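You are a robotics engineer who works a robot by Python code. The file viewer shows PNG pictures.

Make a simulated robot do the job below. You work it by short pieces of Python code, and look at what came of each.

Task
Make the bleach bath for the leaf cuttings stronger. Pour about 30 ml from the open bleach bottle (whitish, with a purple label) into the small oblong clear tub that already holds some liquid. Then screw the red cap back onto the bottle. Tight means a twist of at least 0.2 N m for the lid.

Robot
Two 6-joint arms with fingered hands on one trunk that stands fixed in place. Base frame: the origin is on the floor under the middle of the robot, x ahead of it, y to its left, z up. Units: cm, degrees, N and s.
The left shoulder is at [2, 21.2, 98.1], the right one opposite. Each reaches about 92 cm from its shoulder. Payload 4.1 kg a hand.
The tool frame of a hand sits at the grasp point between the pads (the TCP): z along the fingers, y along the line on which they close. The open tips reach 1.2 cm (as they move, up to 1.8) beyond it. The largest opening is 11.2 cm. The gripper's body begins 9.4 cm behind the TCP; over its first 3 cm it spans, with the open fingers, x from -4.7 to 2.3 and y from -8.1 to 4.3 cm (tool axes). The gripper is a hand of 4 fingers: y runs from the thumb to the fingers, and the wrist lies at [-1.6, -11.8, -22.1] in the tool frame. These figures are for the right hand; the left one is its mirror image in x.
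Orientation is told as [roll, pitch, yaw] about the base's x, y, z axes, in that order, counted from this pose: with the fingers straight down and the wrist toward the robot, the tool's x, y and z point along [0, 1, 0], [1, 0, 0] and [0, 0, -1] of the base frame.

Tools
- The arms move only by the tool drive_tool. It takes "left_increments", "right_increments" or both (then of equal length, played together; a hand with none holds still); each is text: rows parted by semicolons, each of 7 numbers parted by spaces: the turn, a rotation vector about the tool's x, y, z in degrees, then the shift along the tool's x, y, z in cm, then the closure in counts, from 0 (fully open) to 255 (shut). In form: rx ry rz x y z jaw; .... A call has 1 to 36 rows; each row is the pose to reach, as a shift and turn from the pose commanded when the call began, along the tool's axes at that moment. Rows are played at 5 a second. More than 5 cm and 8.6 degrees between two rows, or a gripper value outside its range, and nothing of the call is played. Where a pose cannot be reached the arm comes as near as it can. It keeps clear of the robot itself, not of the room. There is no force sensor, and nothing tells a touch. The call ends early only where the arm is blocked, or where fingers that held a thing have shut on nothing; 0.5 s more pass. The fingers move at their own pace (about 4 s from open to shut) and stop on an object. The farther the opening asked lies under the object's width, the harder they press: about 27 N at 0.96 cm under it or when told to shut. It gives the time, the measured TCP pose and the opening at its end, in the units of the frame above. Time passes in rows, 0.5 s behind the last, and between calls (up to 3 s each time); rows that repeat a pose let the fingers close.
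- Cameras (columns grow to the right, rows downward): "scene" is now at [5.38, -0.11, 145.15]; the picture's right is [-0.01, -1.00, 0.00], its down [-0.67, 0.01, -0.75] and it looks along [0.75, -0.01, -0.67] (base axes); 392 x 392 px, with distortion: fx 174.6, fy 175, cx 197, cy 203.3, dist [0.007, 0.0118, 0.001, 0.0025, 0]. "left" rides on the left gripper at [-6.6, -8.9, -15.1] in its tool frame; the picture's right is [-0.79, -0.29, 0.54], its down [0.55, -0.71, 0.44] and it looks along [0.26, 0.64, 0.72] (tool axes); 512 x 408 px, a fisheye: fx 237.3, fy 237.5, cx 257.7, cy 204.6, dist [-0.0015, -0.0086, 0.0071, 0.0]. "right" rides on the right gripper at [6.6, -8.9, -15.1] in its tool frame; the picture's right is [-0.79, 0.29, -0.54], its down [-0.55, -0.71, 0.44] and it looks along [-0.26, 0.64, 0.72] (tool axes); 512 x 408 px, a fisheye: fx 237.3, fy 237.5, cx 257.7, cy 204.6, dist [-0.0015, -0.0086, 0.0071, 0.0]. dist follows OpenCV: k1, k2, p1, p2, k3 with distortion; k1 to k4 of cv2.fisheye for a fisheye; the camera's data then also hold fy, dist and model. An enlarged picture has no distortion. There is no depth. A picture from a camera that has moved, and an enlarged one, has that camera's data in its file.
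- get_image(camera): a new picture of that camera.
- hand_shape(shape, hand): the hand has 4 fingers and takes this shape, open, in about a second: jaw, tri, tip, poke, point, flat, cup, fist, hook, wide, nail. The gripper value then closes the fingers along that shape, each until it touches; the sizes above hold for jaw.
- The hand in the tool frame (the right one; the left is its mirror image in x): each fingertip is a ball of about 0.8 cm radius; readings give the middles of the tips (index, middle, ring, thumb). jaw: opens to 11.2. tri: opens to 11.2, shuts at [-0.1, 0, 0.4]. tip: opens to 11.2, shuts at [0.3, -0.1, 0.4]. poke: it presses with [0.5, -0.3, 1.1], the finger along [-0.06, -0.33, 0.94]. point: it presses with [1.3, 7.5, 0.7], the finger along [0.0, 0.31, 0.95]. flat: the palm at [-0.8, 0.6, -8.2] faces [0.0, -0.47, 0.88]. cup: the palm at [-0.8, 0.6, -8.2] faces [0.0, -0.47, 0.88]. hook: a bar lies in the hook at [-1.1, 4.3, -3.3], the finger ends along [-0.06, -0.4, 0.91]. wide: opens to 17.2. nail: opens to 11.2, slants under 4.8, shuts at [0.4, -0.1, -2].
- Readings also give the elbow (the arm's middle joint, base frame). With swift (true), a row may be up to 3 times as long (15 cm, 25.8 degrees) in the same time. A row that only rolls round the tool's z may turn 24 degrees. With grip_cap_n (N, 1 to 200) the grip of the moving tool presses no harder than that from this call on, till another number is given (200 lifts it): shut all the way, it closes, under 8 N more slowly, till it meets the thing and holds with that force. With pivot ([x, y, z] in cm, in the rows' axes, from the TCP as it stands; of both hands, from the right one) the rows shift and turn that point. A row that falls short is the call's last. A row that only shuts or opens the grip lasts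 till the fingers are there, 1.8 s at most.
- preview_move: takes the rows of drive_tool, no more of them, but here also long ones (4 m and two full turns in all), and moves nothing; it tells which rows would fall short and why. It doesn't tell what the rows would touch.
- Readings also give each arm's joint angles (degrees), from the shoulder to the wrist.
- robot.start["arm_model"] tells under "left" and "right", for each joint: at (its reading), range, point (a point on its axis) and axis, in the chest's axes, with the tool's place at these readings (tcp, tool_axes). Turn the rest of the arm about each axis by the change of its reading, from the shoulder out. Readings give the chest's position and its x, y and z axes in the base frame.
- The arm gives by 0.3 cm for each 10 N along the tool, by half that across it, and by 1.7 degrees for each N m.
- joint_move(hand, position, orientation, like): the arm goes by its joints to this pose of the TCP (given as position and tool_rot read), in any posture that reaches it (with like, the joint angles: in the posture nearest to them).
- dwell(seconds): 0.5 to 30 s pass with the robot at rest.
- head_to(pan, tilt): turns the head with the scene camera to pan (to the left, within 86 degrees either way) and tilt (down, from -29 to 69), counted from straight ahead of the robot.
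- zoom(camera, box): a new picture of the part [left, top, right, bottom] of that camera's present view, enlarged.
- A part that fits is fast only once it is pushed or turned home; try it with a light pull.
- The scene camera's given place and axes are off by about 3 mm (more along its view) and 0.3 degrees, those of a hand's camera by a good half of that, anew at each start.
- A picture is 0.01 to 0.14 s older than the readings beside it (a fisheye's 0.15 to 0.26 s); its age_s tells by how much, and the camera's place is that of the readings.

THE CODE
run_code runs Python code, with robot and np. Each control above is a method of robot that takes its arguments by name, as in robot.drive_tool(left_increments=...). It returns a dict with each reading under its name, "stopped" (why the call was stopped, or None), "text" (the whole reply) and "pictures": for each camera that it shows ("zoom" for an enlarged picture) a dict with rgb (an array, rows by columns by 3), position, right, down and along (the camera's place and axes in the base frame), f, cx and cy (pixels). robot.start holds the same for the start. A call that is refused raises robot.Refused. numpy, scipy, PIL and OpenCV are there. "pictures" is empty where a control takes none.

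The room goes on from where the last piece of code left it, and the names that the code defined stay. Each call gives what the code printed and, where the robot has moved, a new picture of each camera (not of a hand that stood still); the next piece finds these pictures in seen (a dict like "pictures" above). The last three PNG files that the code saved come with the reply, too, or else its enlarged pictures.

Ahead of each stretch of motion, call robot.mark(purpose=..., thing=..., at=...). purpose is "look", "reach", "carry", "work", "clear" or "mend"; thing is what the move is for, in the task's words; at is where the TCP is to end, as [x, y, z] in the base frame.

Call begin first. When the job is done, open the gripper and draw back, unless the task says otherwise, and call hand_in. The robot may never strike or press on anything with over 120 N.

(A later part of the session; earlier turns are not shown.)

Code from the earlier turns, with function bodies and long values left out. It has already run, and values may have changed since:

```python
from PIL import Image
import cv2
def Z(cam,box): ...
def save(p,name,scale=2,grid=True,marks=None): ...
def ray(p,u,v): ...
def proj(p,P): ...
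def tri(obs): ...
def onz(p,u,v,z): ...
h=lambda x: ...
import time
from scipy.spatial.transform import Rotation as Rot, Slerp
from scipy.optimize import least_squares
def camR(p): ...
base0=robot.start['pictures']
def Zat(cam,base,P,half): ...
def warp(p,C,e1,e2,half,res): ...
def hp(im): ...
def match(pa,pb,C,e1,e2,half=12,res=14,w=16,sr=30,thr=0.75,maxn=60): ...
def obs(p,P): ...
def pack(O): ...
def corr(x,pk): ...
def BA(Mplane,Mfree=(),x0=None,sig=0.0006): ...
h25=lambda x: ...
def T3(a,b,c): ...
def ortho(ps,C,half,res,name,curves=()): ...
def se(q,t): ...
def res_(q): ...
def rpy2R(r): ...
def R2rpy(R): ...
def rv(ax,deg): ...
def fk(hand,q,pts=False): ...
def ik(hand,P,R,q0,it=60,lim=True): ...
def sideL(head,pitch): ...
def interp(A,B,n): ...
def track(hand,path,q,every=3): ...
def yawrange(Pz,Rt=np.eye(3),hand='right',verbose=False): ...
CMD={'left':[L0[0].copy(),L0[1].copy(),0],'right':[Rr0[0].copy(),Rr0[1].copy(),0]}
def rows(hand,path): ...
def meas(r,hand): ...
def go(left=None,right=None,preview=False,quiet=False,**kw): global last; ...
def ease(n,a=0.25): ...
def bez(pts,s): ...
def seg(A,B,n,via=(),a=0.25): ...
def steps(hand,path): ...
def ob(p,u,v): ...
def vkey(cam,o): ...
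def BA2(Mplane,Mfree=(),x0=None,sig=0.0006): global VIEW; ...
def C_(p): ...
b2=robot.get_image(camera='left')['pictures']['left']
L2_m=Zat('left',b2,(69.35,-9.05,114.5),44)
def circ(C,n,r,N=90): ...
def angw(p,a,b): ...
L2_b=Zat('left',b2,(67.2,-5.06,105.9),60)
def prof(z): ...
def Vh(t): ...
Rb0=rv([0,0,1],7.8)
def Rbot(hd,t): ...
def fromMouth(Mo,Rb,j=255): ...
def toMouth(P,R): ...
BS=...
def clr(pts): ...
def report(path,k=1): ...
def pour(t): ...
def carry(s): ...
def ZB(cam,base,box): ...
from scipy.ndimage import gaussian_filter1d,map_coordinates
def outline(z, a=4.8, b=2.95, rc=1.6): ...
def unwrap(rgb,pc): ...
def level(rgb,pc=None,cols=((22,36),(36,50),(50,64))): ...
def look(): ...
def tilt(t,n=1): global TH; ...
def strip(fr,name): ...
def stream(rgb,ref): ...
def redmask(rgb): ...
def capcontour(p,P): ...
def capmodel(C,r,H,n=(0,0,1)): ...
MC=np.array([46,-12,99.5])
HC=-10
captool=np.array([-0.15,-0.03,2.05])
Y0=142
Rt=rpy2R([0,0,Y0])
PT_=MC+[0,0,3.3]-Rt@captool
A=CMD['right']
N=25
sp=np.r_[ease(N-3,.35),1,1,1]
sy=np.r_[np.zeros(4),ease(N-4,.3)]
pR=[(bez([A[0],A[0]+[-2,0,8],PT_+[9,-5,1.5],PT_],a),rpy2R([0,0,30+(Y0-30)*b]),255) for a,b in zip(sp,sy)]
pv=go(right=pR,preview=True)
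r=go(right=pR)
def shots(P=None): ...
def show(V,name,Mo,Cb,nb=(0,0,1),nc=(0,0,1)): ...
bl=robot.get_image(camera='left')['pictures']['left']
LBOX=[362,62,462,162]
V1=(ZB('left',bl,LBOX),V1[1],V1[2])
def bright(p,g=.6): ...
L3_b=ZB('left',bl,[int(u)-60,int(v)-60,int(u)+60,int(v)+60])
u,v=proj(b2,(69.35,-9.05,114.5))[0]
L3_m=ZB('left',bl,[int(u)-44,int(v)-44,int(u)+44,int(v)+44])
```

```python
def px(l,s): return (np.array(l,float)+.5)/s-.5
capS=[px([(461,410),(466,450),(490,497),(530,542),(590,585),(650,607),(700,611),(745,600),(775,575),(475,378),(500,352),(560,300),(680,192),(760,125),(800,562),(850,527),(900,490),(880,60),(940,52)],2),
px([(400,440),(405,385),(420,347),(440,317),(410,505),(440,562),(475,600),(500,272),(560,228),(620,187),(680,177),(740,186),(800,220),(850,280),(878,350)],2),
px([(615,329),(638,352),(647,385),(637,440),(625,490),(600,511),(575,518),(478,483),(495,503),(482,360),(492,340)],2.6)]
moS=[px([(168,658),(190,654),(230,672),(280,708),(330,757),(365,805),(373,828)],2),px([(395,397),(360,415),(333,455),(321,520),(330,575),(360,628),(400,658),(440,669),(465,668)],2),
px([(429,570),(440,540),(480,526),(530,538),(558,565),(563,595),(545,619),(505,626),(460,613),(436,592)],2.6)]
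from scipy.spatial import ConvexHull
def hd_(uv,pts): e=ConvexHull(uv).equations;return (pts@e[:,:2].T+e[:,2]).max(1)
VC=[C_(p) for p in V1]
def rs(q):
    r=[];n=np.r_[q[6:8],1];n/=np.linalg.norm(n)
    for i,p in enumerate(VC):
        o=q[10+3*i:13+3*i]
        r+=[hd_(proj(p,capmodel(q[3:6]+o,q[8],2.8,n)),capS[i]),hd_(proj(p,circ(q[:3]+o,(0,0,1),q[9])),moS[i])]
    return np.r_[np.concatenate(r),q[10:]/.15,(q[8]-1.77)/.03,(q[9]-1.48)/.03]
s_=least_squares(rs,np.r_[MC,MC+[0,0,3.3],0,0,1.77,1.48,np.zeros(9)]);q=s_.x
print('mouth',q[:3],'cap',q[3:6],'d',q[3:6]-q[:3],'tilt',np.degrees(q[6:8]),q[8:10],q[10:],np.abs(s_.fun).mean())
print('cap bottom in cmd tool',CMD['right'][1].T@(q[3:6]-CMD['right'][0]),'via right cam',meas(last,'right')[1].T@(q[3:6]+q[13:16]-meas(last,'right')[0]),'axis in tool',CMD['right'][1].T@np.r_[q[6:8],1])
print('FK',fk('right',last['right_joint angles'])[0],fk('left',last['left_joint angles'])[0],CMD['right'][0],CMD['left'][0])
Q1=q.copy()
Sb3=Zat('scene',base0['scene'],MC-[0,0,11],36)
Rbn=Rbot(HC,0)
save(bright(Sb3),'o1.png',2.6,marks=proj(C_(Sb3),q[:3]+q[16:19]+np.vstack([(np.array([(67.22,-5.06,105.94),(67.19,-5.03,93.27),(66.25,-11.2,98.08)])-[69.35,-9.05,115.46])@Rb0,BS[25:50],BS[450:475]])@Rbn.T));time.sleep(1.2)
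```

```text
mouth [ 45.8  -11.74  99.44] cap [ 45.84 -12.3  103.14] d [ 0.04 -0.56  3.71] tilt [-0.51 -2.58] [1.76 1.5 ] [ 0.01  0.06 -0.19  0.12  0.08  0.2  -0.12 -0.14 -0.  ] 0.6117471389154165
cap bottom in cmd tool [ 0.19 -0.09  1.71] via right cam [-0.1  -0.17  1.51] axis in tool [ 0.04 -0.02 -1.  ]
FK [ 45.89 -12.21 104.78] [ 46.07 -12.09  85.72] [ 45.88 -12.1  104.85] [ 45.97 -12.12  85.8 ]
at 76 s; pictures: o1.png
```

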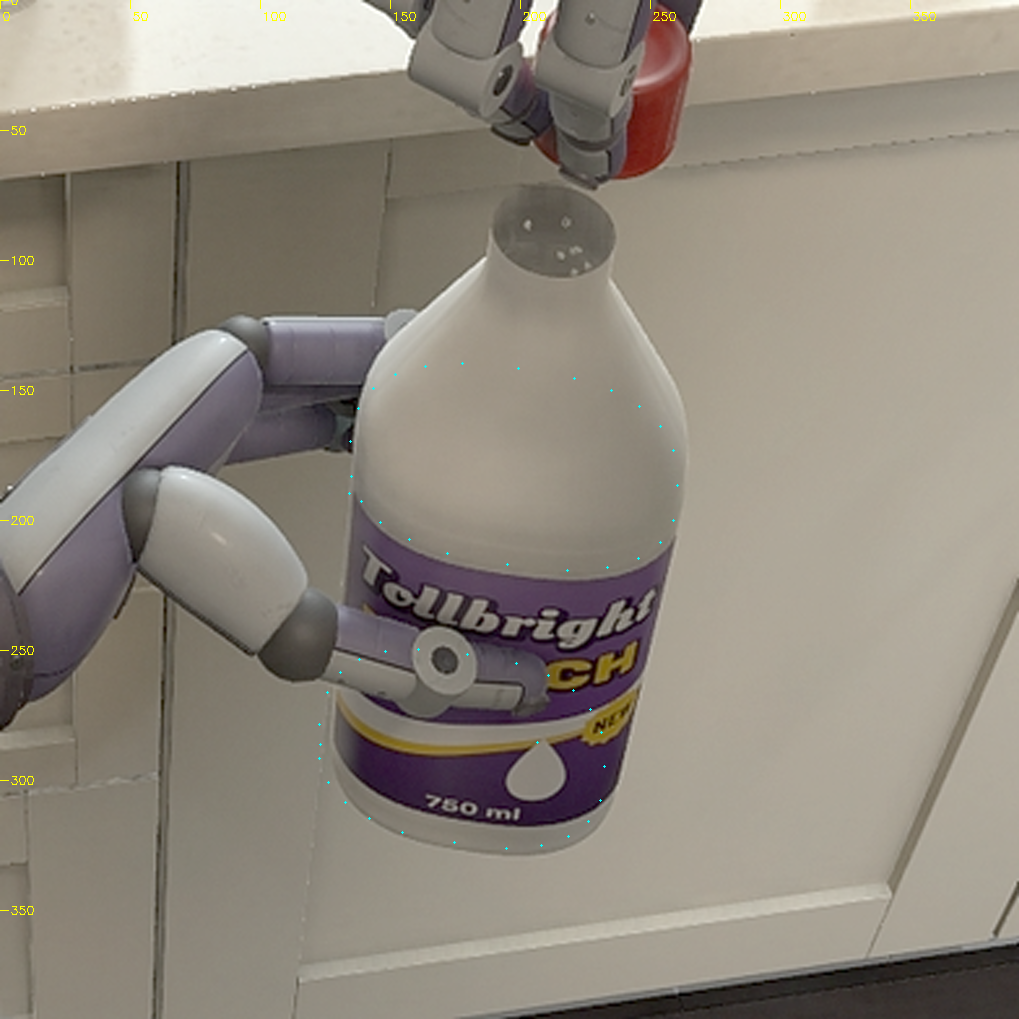

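```python
def align(a,b):
    a=np.array(a,float)/np.linalg.norm(a);b=np.array(b,float)/np.linalg.norm(b);c=np.cross(a,b);return Rot.from_rotvec(c/np.linalg.norm(c)*np.arcsin(np.linalg.norm(c))).as_matrix()
captool=np.array([-0.05,-0.15,1.65]);capax=np.array([0.03,-0.017,-1]);nb=np.array([0,0.014,1.])
RA=align(capax,[0,0,-1]);RBt=align([0,0,1],nb)
Cnow=CMD['right'][0]+CMD['right'][1]@captool
MR=Cnow-(Q1[3:6]-Q1[:3])   # the mouth in the right arm's commanded coordinates
def cappose(hh,yaw,j=255):
    R=RBt@rpy2R([0,0,yaw])@RA;return (MR+nb*hh-R@captool,R,j)
T=cappose(1.4,Y0+3);A=CMD['right'];sl=Slerp([0,1],Rot.from_matrix([A[1],T[1]]))
pR=[]
for a,b in zip([.3,.7,1,1,1,1],[.06,.2,.4,.62,.84,1]):
    pR.append((np.r_[(A[0]+(T[0]-A[0])*a)[:2],A[0][2]+(T[0][2]-A[0][2])*b],sl(a).as_matrix(),255))
q_=track('right',[p[:2] for p in pR],last['right_joint angles'],2);assert q_[5]<114.5
robot.mark(purpose='carry',thing='red cap onto the bleach bottle',at=cappose(0,Y0+3)[0].tolist())
r=go(right=pR);print(r['left_position'],r['left_tool_rot'])
def capfit(p,guess,n=(0,0,1)):
    # bottom rim of the cap in the left camera: refine edge points on the far half by redness
    pc=VC[0];f=cv2.GaussianBlur(p['rgb'].astype(np.float32),(0,0),1);red=np.log(f[...,0]+8)-np.log(f[...,1]+8);c=np.array(guess,float)
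    for it,w in enumerate((40,12,5)):
        uv=proj(pc,circ(c,n,1.76,72));cc=uv.mean(0);up=proj(pc,c+[0,0,1])[0]-proj(pc,c)[0];up/=np.linalg.norm(up)
        t=np.roll(uv,-1,0)-np.roll(uv,1,0);nn=np.c_[t[:,1],-t[:,0]];nn/=np.linalg.norm(nn,axis=1)[:,None];nn*=np.sign(np.sum(nn*(uv-cc),1))[:,None]
        pts=[]
        for a,b in zip(uv,nn):
            if b@up>-0.05: continue
            s=np.arange(-w,w,.25);g=gaussian_filter1d(map_coordinates(red,(a[1]+s*b[1],a[0]+s*b[0]),order=1),3,order=1);pts.append(a+b*s[np.argmin(g)])
        pts=np.array(pts);c=least_squares(lambda c:np.r_[hd_(proj(pc,circ(c,n,1.76)),pts),(c-guess)[:2]@[.62,-.78]/.02],c,loss='soft_l1').x
    return c
REF=capfit(V1[0],Q1[3:6]+Q1[10:13]);print(REF-Q1[10:13]-Q1[:3])
def check(hh,name):
    zl=ZB('left',bl,LBOX);zr=ZB('right',None,[180,215,284,319])
    c=capfit(zl,Q1[:3]+Q1[10:13]+[0,0,hh]);print('cap bottom from mouth',c-Q1[10:13]-Q1[:3],'asked',hh)
    save(bright(zl),name+'l.png',marks=np.vstack([proj(VC[0],circ(c,nb,1.76,30)),moS[0]]));save(bright(zr,.8),name+'r.png');time.sleep(1.2);return zl,zr
K1=check(1.4,'p')
```

```text
1 [ 45.9 -11.6 104.4] [ -21.   42.   52.   13.  113. -115.] e0.00 d1 elb [ 28. -20. 125.] wr [ 56. -16. 127.]
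3 [ 45.8 -11.4 103.4] [ -21.   43.   54.   12.  111. -116.] e0.00 d1 elb [ 28. -20. 125.] wr [ 57. -16. 126.]
5 [ 45.8 -11.4 102.5] [ -21.   43.   55.   11.  109. -117.] e0.00 d1 elb [ 28. -20. 125.] wr [ 57. -16. 125.]
t 78.1 right [ 45.73 -11.38 102.77] err [-0.12  0.06  0.23] [ 0.17  0.29 -0.23] w 2.13 q [-21.0, 42.7, 0.0, 55.3, 11.6, 109.7, -116.5]
[45.98, -12.07, 85.56] [-75.8, 0.3, -9.8]
[ 0.01 -0.59  3.69]
cap bottom from mouth [0.07 0.04 1.86] asked 1.4
at 78 s; pictures: scene, right, pl.png, pr.png
```

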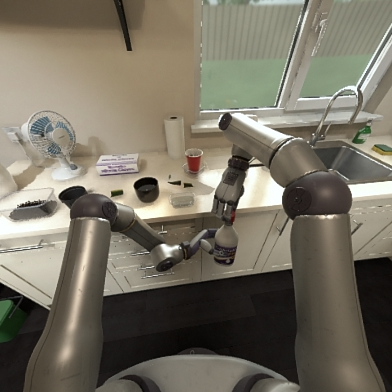

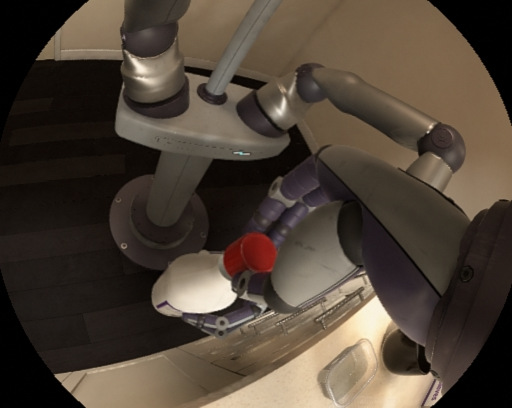

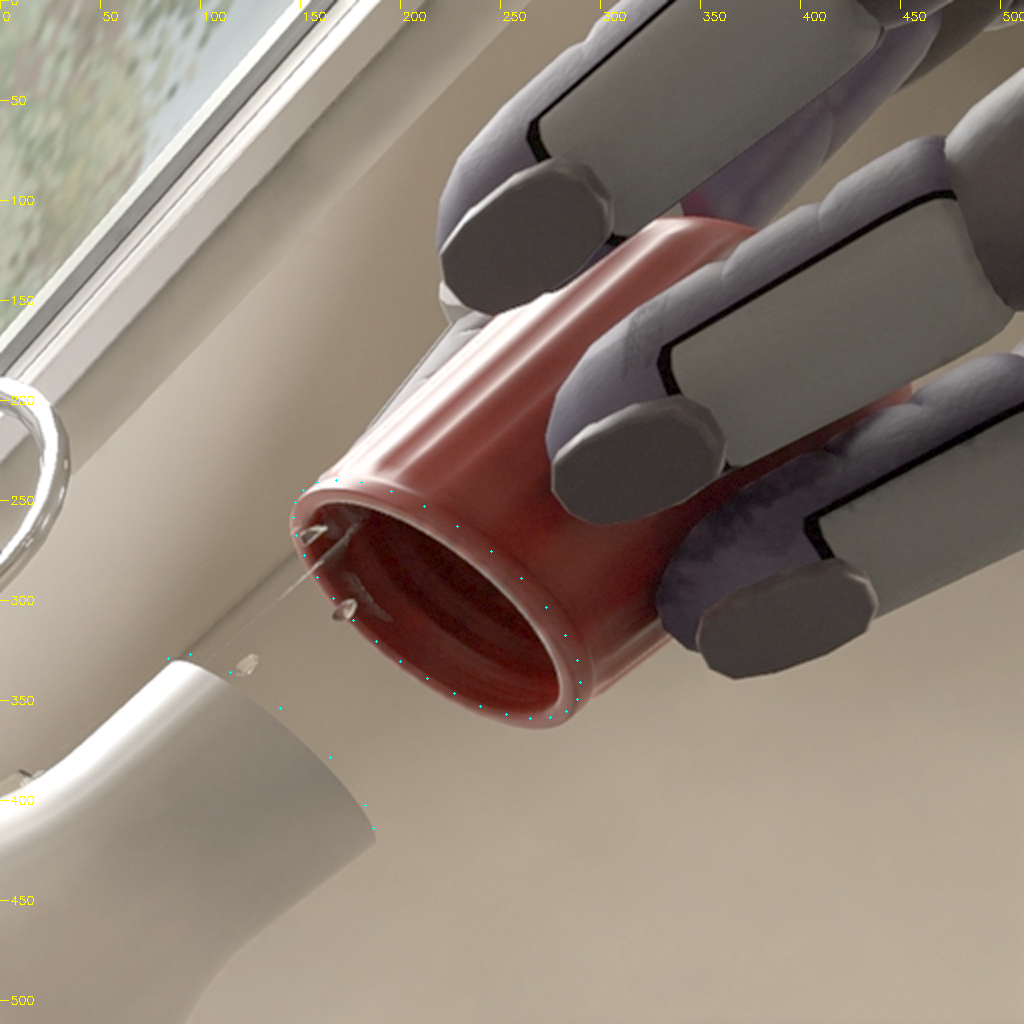

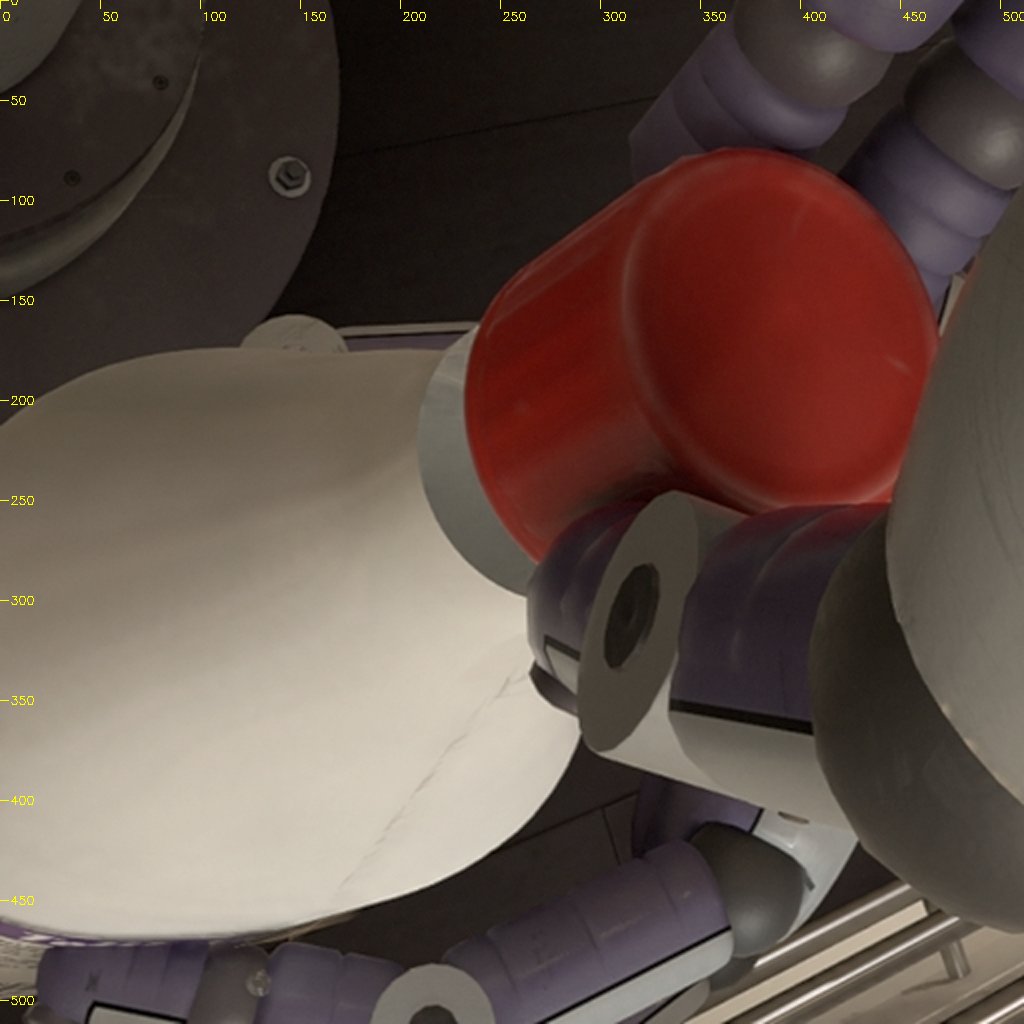

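```python
Sk=Zat('scene',base0['scene'],MC+[0,0,2.5],33)
im=bright(Sk)['rgb'][110:290,120:300];save(im,'q1.png',6,grid=False)
print(fk('right',last['right_joint angles'])[0]-CMD['right'][0],fk('left',last['left_joint angles'])[0]-CMD['left'][0],last['right_fingertips'])
time.sleep(1.2)
```

```text
[-0.08  0.12  0.04] [ 0.09 -0.02 -0.21] [[0.81, 1.96, 0.5], [-1.12, 1.82, 0.43], [-2.91, 1.33, 0.0], [0.06, -2.35, 0.34]]
at 78 s; pictures: q1.png
```

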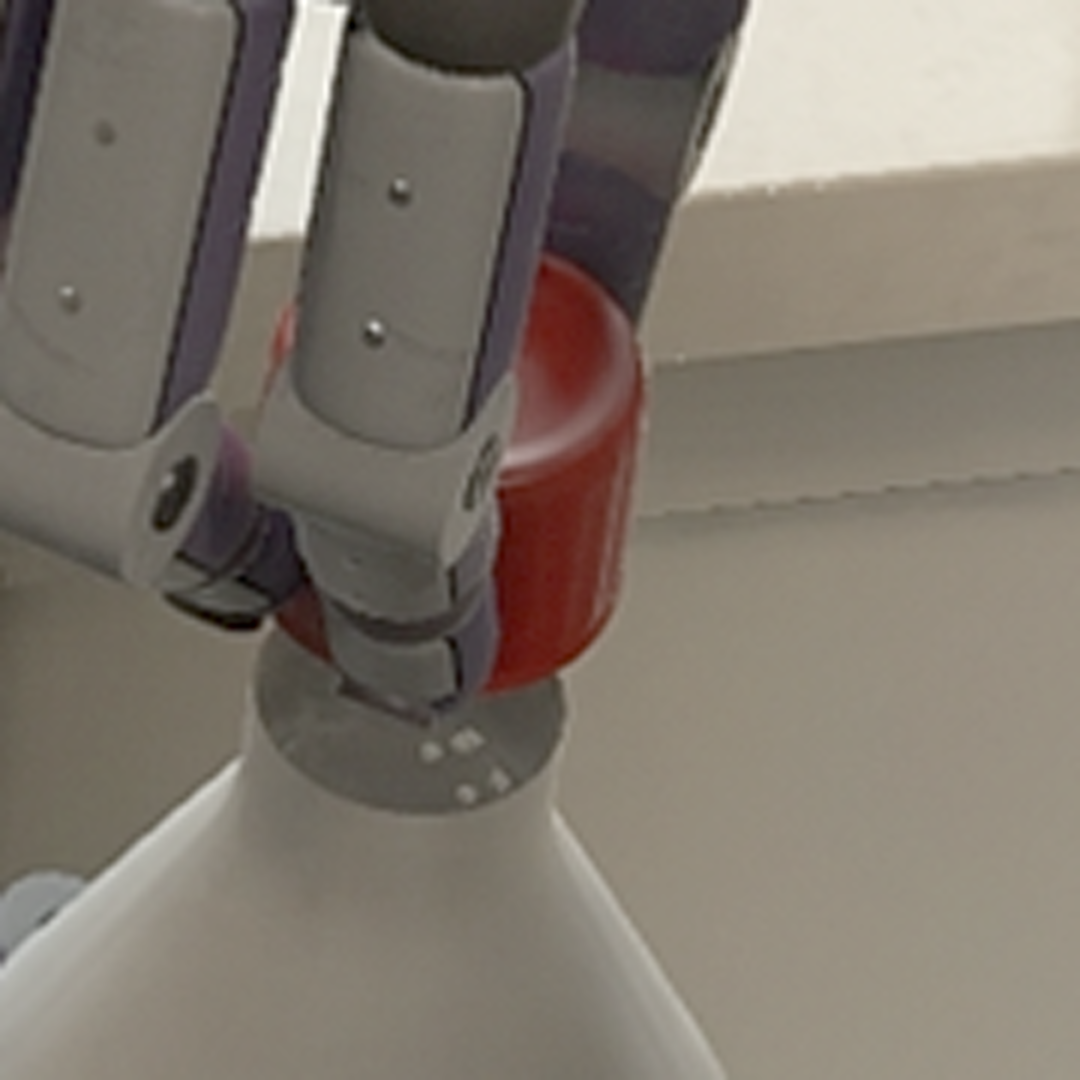

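```python
def refine(p,pts,uv,w=2.5):
    f=cv2.GaussianBlur(np.sqrt(p['rgb'].astype(np.float32)+4),(0,0),.7);e=ConvexHull(uv).equations;out=[]
    for a in pts:
        b=e[np.argmax(e[:,:2]@a+e[:,2]),:2];t=np.array([-b[1],b[0]]);s=np.arange(-w-1,w+1.01,.1)
        g=sum(np.gradient(np.mean([map_coordinates(f[...,c],(a[1]+s*b[1]+k*t[1],a[0]+s*b[0]+k*t[0]),order=3) for k in(-2,0,2)],0))**2 for c in range(3))
        out.append(a+b*s[10+np.argmax(g[10:-10])])
    return np.array(out)
def fitall(V,capS,moS,hh):
    VCs=[C_(p) for p in V]
    def mods(q,i):
        n=np.r_[q[6:8],1];n/=np.linalg.norm(n);o=q[10+3*i:13+3*i]
        return proj(VCs[i],capmodel(q[3:6]+o,q[8],2.8,n)),proj(VCs[i],circ(q[:3]+o,nb,q[9]))
    def rs(q):
        r=[]
        for i in range(len(V)):
            a,b=mods(q,i);r+=[hd_(a,capS[i])]+([hd_(b,moS[i])] if len(moS[i]) else [])
        return np.r_[np.concatenate(r),q[10:]/.15,(q[8]-1.77)/.03,(q[9]-1.49)/.03]
    q=least_squares(rs,np.r_[Q1[:3],Q1[:3]+[0,0,hh],0,0,1.77,1.49,np.zeros(3*len(V))]).x
    print('raw d',q[3:6]-q[:3],'tilt',np.degrees(q[6:8]))
    capS=[refine(V[i],capS[i],mods(q,i)[0]) for i in range(len(V))];moS=[refine(V[i],moS[i],mods(q,i)[1],1.5) if len(moS[i]) else moS[i] for i in range(len(V))]
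    s=least_squares(rs,q,loss='soft_l1');q=s.x;cov=np.linalg.inv(s.jac.T@s.jac);D=np.c_[-np.eye(3),np.eye(3)]
    print('mouth',q[:3],'d',(q[3:6]-q[:3]).round(3),'+-',np.sqrt(np.diag(D@cov[:6,:6]@D.T))*.7,'tilt',np.degrees(q[6:8]),q[8:10],q[10:],np.abs(s.fun).mean());return q
capS2=[px([(290,520),(295,552),(315,590),(400,665),(450,700),(500,722),(540,729),(570,718),(588,700),(300,495),(350,447),(580,270),(640,228),(680,216),(620,673),(660,643)],2),
px([(464,405),(470,350),(486,310),(505,283),(474,470),(505,525),(536,559),(560,241),(620,196),(685,157),(740,148),(800,157),(860,192),(910,255),(935,325)],2),
px([(560,260),(600,286),(634,335),(648,400),(636,500),(620,600),(595,647),(550,678),(500,691),(285,632),(320,656),(282,322),(270,370)],6)+[120,110]]
moS2=[px([(172,661),(190,661),(230,680),(280,716),(330,765),(365,812),(375,835)],2),px([(468,333),(440,365),(421,415),(420,470),(440,525),(475,568),(515,593)],2),
px([(265,650),(256,690),(272,742),(320,785),(380,808),(440,814),(500,800),(548,765),(567,715)],6)+[120,110]]
Q2=fitall([K1[0],K1[1],Sk],capS2,moS2,1.9)
Q1b=fitall(V1,capS,moS,3.7)
```

```text
raw d [ 0.06 -0.02  1.42] tilt [-0.07 -0.99]
mouth [ 45.71 -11.58  99.11] d [ 0.12 -0.04  1.86] +- [0.01 0.02 0.02] tilt [0.35 1.03] [1.76 1.5 ] [ 0.04 -0.02 -0.1   0.02  0.16  0.14 -0.07 -0.12 -0.02] 0.7218197558202959
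raw d [ 0.03 -0.55  3.7 ] tilt [-0.39 -2.78]
mouth [ 45.83 -11.72  99.38] d [ 0.03 -0.57  3.71] +- [0.01 0.02 0.02] tilt [-0.86 -1.54] [1.77 1.5 ] [ 0.01  0.01 -0.12  0.06  0.12  0.14 -0.08 -0.16 -0.01] 0.4280743824016049
at 78 s; pictures: none, as the robot has not moved
```

```python
def fitall(V,capS,moS,hh):
    VCs=[C_(p) for p in V]
    def mods(q,i):
        n=np.r_[q[6:8],1];n/=np.linalg.norm(n);o=q[10+3*i:13+3*i];m=circ(q[:3]+o,nb,q[9])
        if V[i]['cam']=='left': m=np.vstack([m,m-nb])
        return proj(VCs[i],capmodel(q[3:6]+o,q[8],2.8,n)),proj(VCs[i],m)
    def rs(q):
        r=[]
        for i in range(len(V)):
            a,b=mods(q,i);r+=[hd_(a,capS[i])]+([hd_(b,moS[i])] if len(moS[i]) else [])
        return np.r_[np.concatenate(r),q[10:]/.15,(q[8]-1.77)/.03,(q[9]-1.49)/.03]
    s=least_squares(rs,np.r_[Q1[:3],Q1[:3]+[0,0,hh],0,0,1.77,1.49,np.zeros(3*len(V))],loss='soft_l1');q=s.x
    print('raw d',q[3:6]-q[:3],'tilt',np.degrees(q[6:8]),np.abs(s.fun).mean())
    capS=[refine(V[i],capS[i],mods(q,i)[0],1.5) for i in range(len(V))];moS=[refine(V[i],moS[i],mods(q,i)[1],1.5) if len(moS[i]) else moS[i] for i in range(len(V))]
    s=least_squares(rs,q,loss='soft_l1');q=s.x;cov=np.linalg.inv(s.jac.T@s.jac);D=np.c_[-np.eye(3),np.eye(3)]
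    print('mouth',q[:3],'d',(q[3:6]-q[:3]).round(3),'+-',np.sqrt(np.diag(D@cov[:6,:6]@D.T))*.7,'tilt',np.degrees(q[6:8]),q[8:10],q[10:],np.abs(s.fun).mean());print(s.fun.round(1));return q
Q2=fitall([K1[0],K1[1],Sk],capS2,moS2,1.9)
Q1b=fitall(V1,capS,moS,3.7)
print('mouth shift in left cam',tri([(VC[0],h(340),h(606)),(VC[2],(509+.5)/2.6-.5,(567+.5)/2.6-.5)]))
for u,v in [(355,516),(330,497),(305,528)]:
    o,d=ray(VC[0],h(u),h(v));c=Q1[:3]+Q1[10:13];t=np.roots([d[:2]@d[:2],2*d[:2]@(o-c)[:2],(o-c)[:2]@(o-c)[:2]-1.4**2]);print([(o+d*k.real-c).round(2) for k in t])
```

```text
raw d [ 0.1  -0.02  1.83] tilt [0.28 0.64] 0.6740856102955463
mouth [ 45.71 -11.59  99.1 ] d [ 0.12 -0.03  1.86] +- [0.01 0.02 0.02] tilt [-0.04  0.92] [1.77 1.5 ] [ 0.06 -0.03 -0.09  0.01  0.19  0.08 -0.07 -0.11  0.  ] 0.6222633249601975
[  0.    0.    0.4  -1.   -0.4   0.6   1.4   1.7   0.4   0.4   0.4 -13.5  -1.2   1.5  -1.6  -1.5   0.    0.7   0.4   0.3  -0.6  -0.6   0.2   0.3  -0.1   0.4
   0.1   0.2  -0.   -0.4  -0.1   0.4  -0.2  -1.3  -0.2   0.8   1.   -0.5  -0.2  -0.1   0.3  -0.1  -0.   -0.   -0.    0.7   0.5   1.   -1.6  -0.7  -0.1  -0.1
  -0.1  -0.1   0.2   0.3  -0.2   0.1  -0.4  -0.6   0.1   0.3   0.3   0.3   0.3   0.2   0.1   0.4  -0.2  -0.6   0.1   1.3   0.6  -0.5  -0.8   0.   -0.1   0.2]
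raw d [ 0.03 -0.55  3.7 ] tilt [-0.25 -2.81] 0.6393959838548475
mouth [ 45.82 -11.72  99.39] d [ 0.04 -0.57  3.71] +- [0.01 0.02 0.02] tilt [-1.06 -2.03] [1.77 1.5 ] [ 0.01  0.02 -0.14  0.08  0.11  0.14 -0.08 -0.15 -0.  ] 0.4421946914305162
[ 2.2  0.3 -0.5 -0.7  0.2  1.1  1.3  0.8 -1.3 -0.6 -0.1 -0.  -0.2 -1.8 -0.  -0.   0.   0.1  0.7  0.2  0.7  0.6  0.3 -0.1 -0.2 -0.9  0.1 -0.6  0.8  0.5 -0.1
 -0.4  0.  -0.1 -0.2 -0.3 -1.4 -0.4  0.4  0.4  0.5 -0.4  0.5  0.1  0.8  0.2  0.1 -0.2 -0.2 -0.3  1.2  0.6 -1.1 -0.1  0.6  0.1  0.1 -0.5 -0.1  0.1 -0.2 -0.1
 -0.3  0.  -0.1 -0.4 -0.5  0.1  0.1  0.2  0.3  0.   0.1 -0.9  0.5  0.7  1.  -0.6 -1.  -0.  -0.1  0.2]
mouth shift in left cam (array([ 45.91, -11.71, 100.28]), [0.66, 0.66])
[array([1.4 , 0.07, 2.21]), array([0.81, 1.14, 1.79])]
[array([1.38, 0.79, 1.97]), array([1.38, 0.79, 1.97])]
[array([1.32, 0.76, 1.64]), array([1.32, 0.76, 1.64])]
at 78 s; pictures: none, as the robot has not moved
```

```python
YAW=Y0+3;HH=1.4
def turn(y1,h1,n,dM=(0,0,0),a=.25):
    global YAW,HH,MR
    M0_=MR.copy();p=[]
    for s in ease(n,a):
        MR=M0_+np.array(dM)*min(1,2*s);p.append(cappose(HH+(h1-HH)*s,YAW+(y1-YAW)*s))
    q_=track('right',[x[:2] for x in p],last['right_joint angles'],0);print(steps('right',p),q_.round(0))
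    robot.mark(purpose='work',thing='screw the red cap onto the bottle',at=p[-1][0].tolist())
    r=go(right=p);YAW=y1;HH=h1;print(r['left_position'],r['left_tool_rot'],r['left_grip_width'],r['right_fingertips']);return r
turn(85,1.4,9,dM=(-0.05,0,0),a=.2)
K2=check(1.6,'r')
```

```text
(np.float64(0.02), np.float64(7.71)) [-17.  24.   0.  85.  15.  66. -73.]
t 80.3 right [ 46.04 -11.3  102.77] err [0.08 0.07 0.23] [ 0.47 -0.09  0.09] w 2.15 q [-17.4, 23.5, 0.0, 84.3, 15.7, 66.8, -73.0]
[46.02, -12.2, 85.79] [-75.9, 0.1, -9.9] 5.57 [[0.81, 1.96, 0.5], [-1.11, 1.86, 0.39], [-2.91, 1.33, 0.0], [0.06, -2.35, 0.34]]
cap bottom from mouth [0.16 0.13 1.89] asked 1.6
at 80 s; pictures: scene, right, rl.png, rr.png
```

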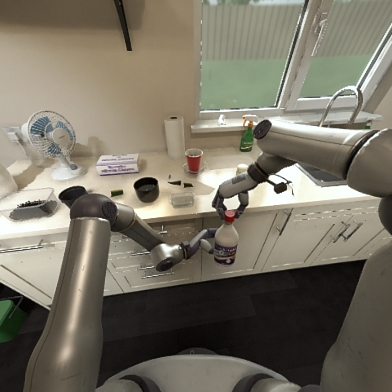

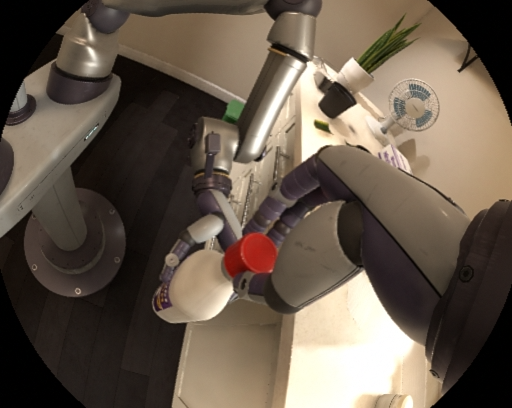

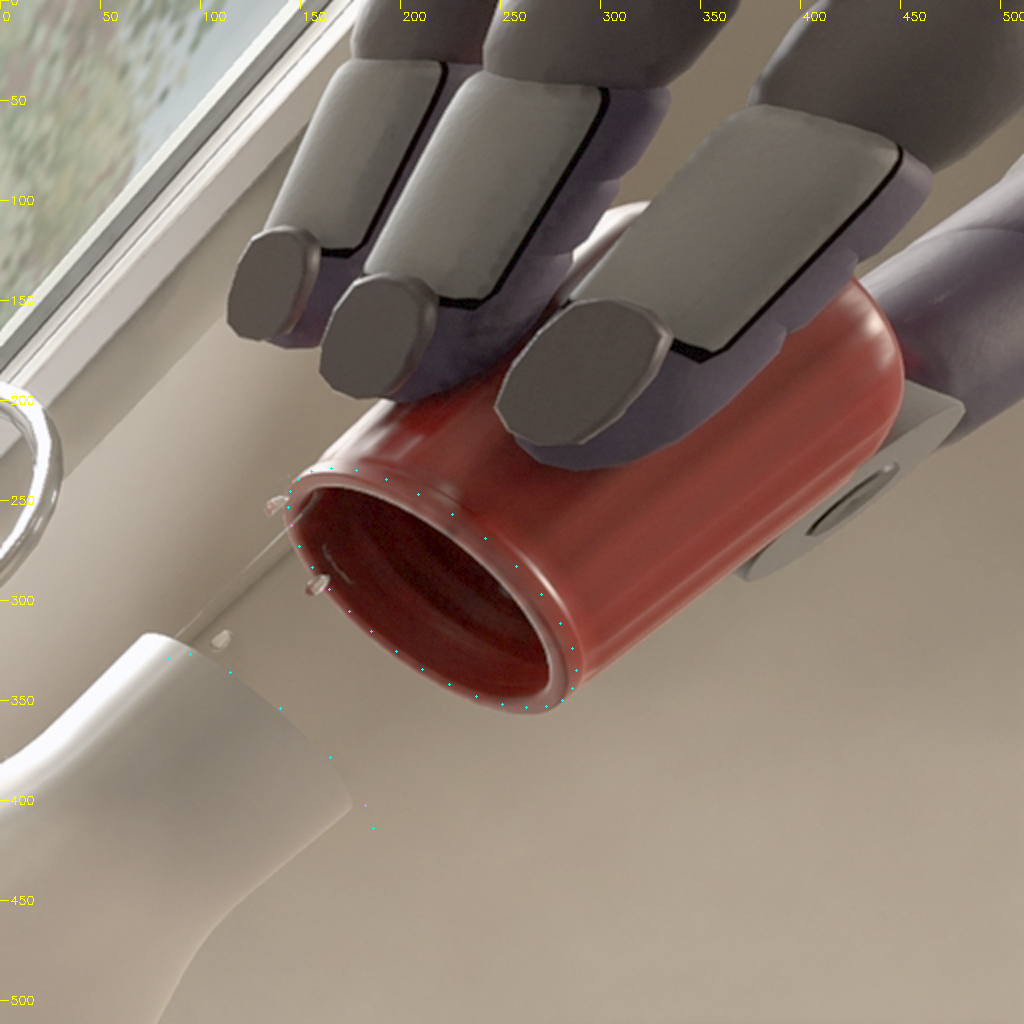

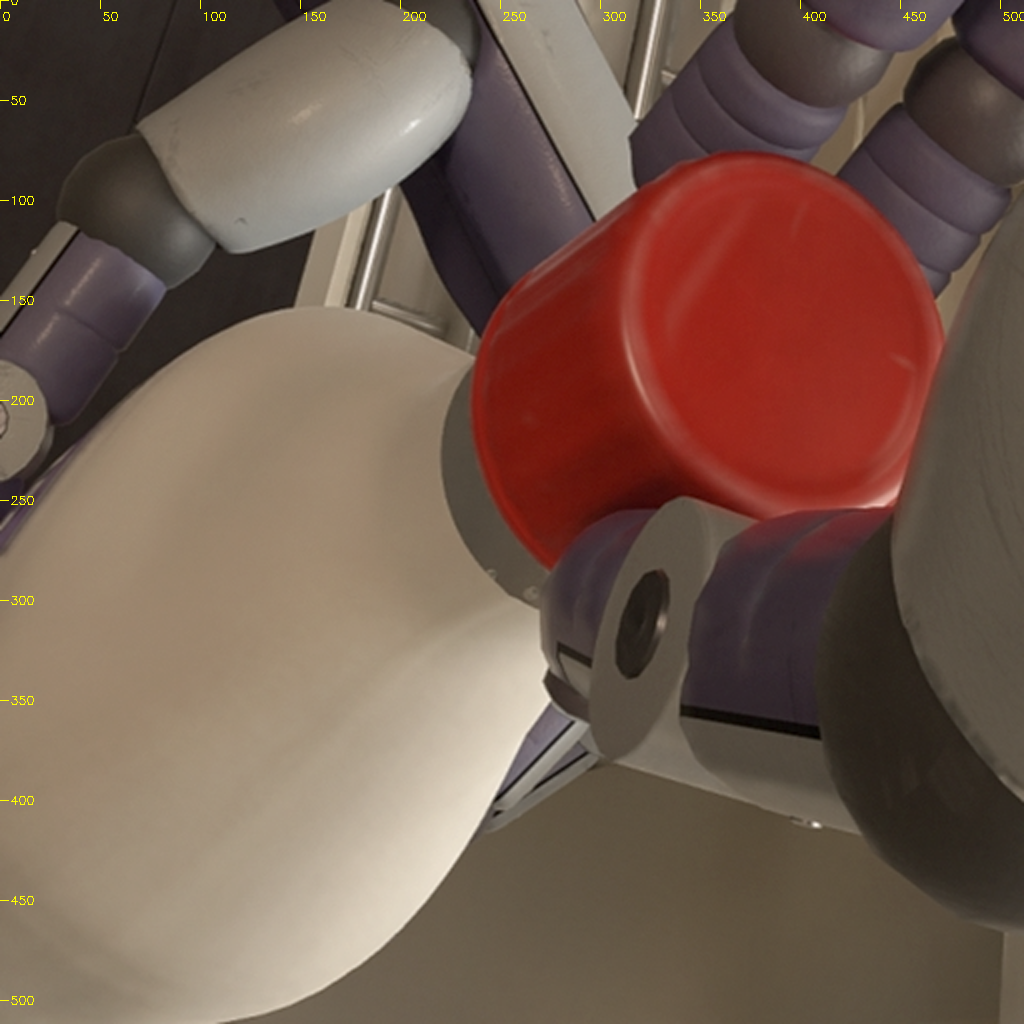

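```python
Sk2=Zat('scene',base0['scene'],MC+[0,0,2.5],33)
im=bright(Sk2)['rgb'][110:290,120:300];save(im,'s1.png',6,grid=False)
print(fk('right',last['right_joint angles'])[0]-CMD['right'][0],fk('left',last['left_joint angles'])[0]-CMD['left'][0],last['left_fingertips'])
capS3=[px([(284,508),(292,545),(345,610),(400,657),(450,687),(500,709),(530,714),(560,706),(580,683),(292,483),(350,436),(380,406),(620,653),(680,607),(730,568),(880,437),(903,380),(892,325),(868,287),(625,205)],2),
px([(472,405),(477,355),(492,315),(510,288),(481,470),(512,527),(548,566),(560,250),(620,203),(690,160),(740,151),(800,159),(860,190),(912,252),(939,320)],2)]
moS3=[px([(142,634),(160,634),(200,651),(335,768),(352,805)],2),px([(468,368),(450,400),(441,450),(449,505),(475,555),(510,592),(535,607)],2)]
Q3=fitall([K2[0],K2[1]],capS3,moS3,1.9)
Sb4=Zat('scene',base0['scene'],MC-[0,0,11],36)
Image.fromarray(cv2.resize(np.hstack([bright(Sb3)['rgb'][:,80:320],bright(Sb4)['rgb'][:,80:320]]),None,fx=3,fy=3,interpolation=cv2.INTER_CUBIC)).save('s2.png')
time.sleep(1.2)
```

```text
[-0.04  0.1   0.19] [ 0.04 -0.03 -0.16] [[-0.89, 3.6, 0.5], [1.12, 3.8, 0.52], [3.2, 3.81, 0.04], [0.02, -4.13, 0.23]]
raw d [-0.18 -0.06  1.82] tilt [0.13 1.46] 0.785462256709788
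mouth [ 46.23 -11.44  99.32] d [-0.18 -0.04  1.84] +- [0.01 0.02 0.02] tilt [-0.15  0.29] [1.77 1.49] [-0.1  -0.01 -0.08  0.1   0.01  0.08] 0.6265200171614279
[ 0.4  0.  -0.5 -0.4 -0.2  0.9  0.9 -0.  -3.  -0.4 -0.8 -0.1 -0.1  0.  -2.2 -0.1  3.4  0.1 -1.5  2.5  0.8 -1.2 -1.7  0.6  1.4 -0.   0.4  0.6  0.3 -0.3  0.3
  0.1  0.2  1.1 -1.3 -0.9 -0.4  0.4  0.6 -0.  -0.  -0.  -0.2 -0.4 -0.5  0.4 -0.1 -0.7 -0.1 -0.6  0.7  0.1  0.6 -0.  -0. ]
at 80 s; pictures: s1.png, s2.png
```

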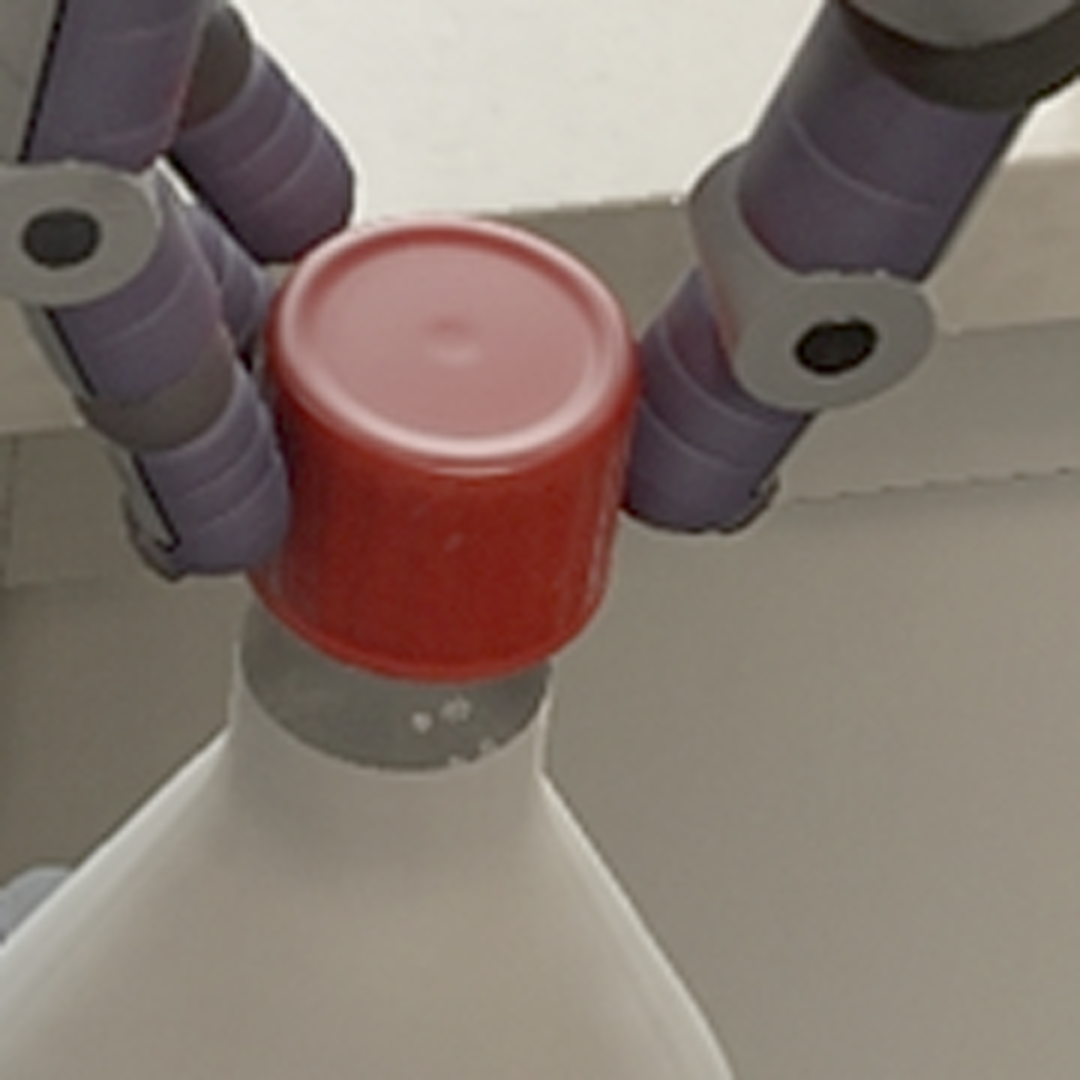

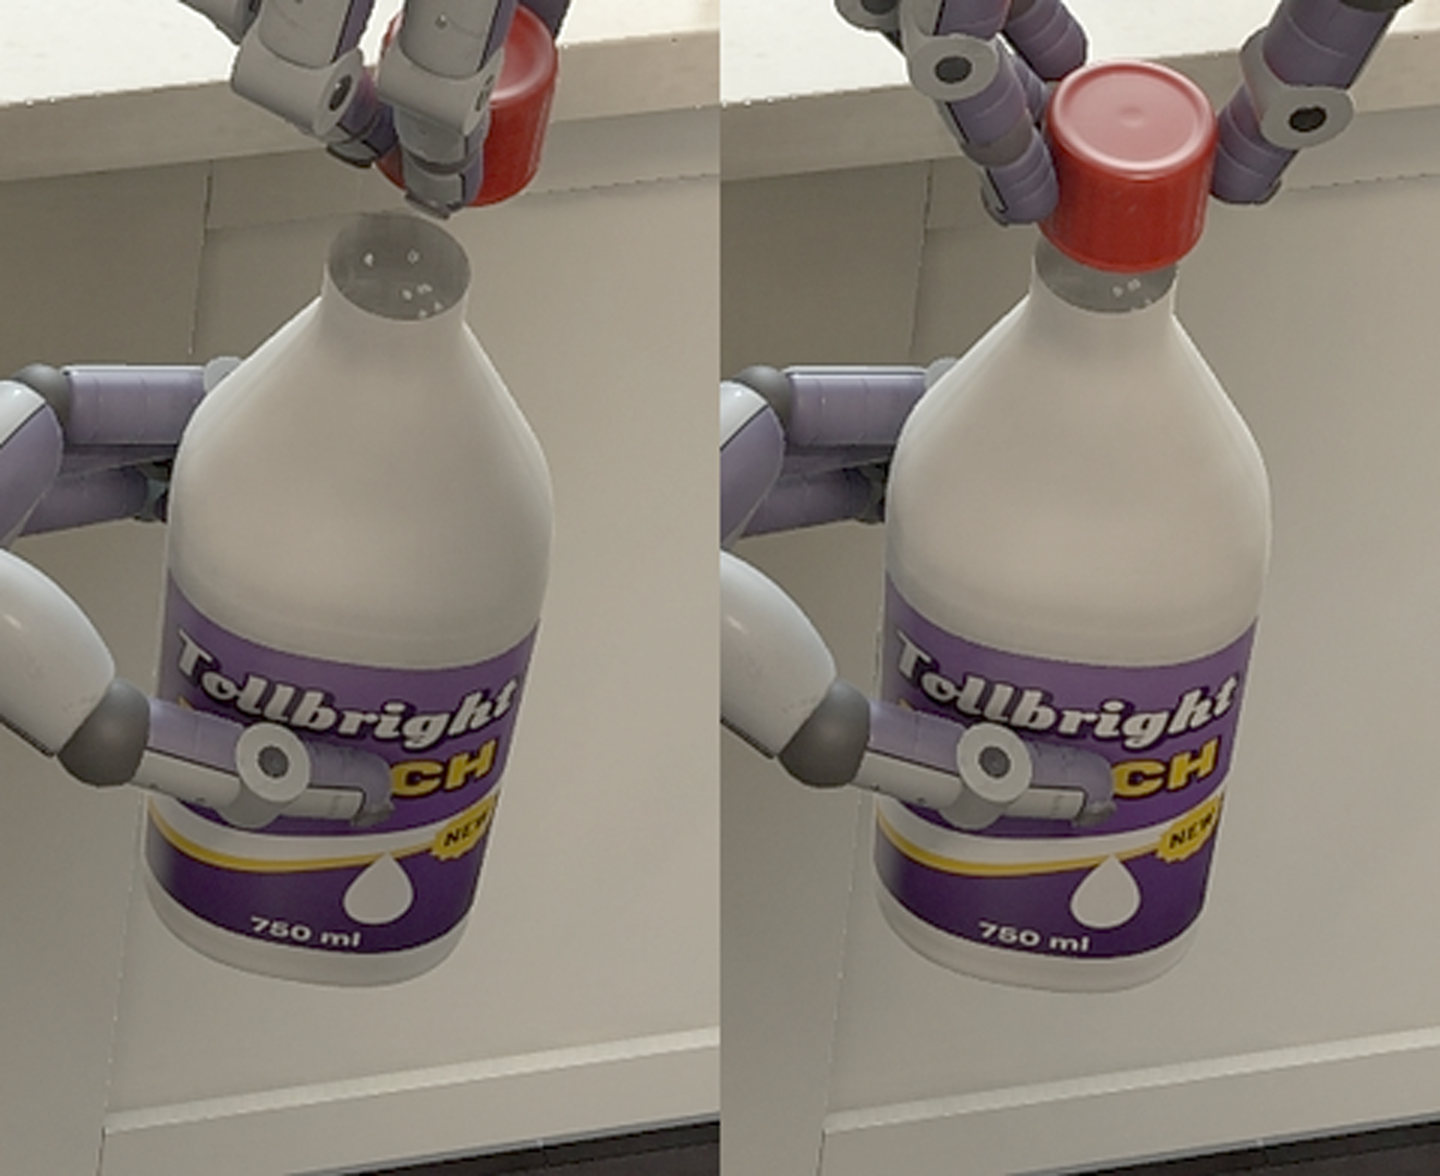

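```python
M0_=MR.copy();p=[];n=10
for hh,s in zip([1.9,2.3,2.45]+[2.45]*7,np.r_[0,ease(n-1,.2)]):
    MR=M0_+np.array([0.15,0.15,0])*s;p.append(cappose(hh,YAW+(145-YAW)*s))
q_=track('right',[x[:2] for x in p],last['right_joint angles'],0);print(steps('right',p),q_.round(0))
robot.mark(purpose='mend',thing='re-centre the red cap on the bottle neck',at=p[-1][0].tolist())
r=go(right=p);YAW=145;HH=2.45
K4=check(2.45,'t');Sk4=Zat('scene',base0['scene'],MC+[0,0,2.5],33)
im=bright(Sk4)['rgb'][110:290,120:300];save(im,'t3.png',6,grid=False);time.sleep(1.2)
```

```text
(np.float64(0.5), np.float64(7.71)) [ -21.   43.    0.   53.   12.  112. -116.]
t 82.7 right [ 45.83 -11.38 103.47] err [-0.12 -0.1  -0.12] [ 0.06  0.12 -0.03] w 2.15 q [-21.2, 42.9, 0.0, 53.1, 11.8, 111.5, -115.9]
cap bottom from mouth [0.19 0.14 2.41] asked 2.45
at 83 s; pictures: scene, right, tl.png, tr.png, t3.png
```

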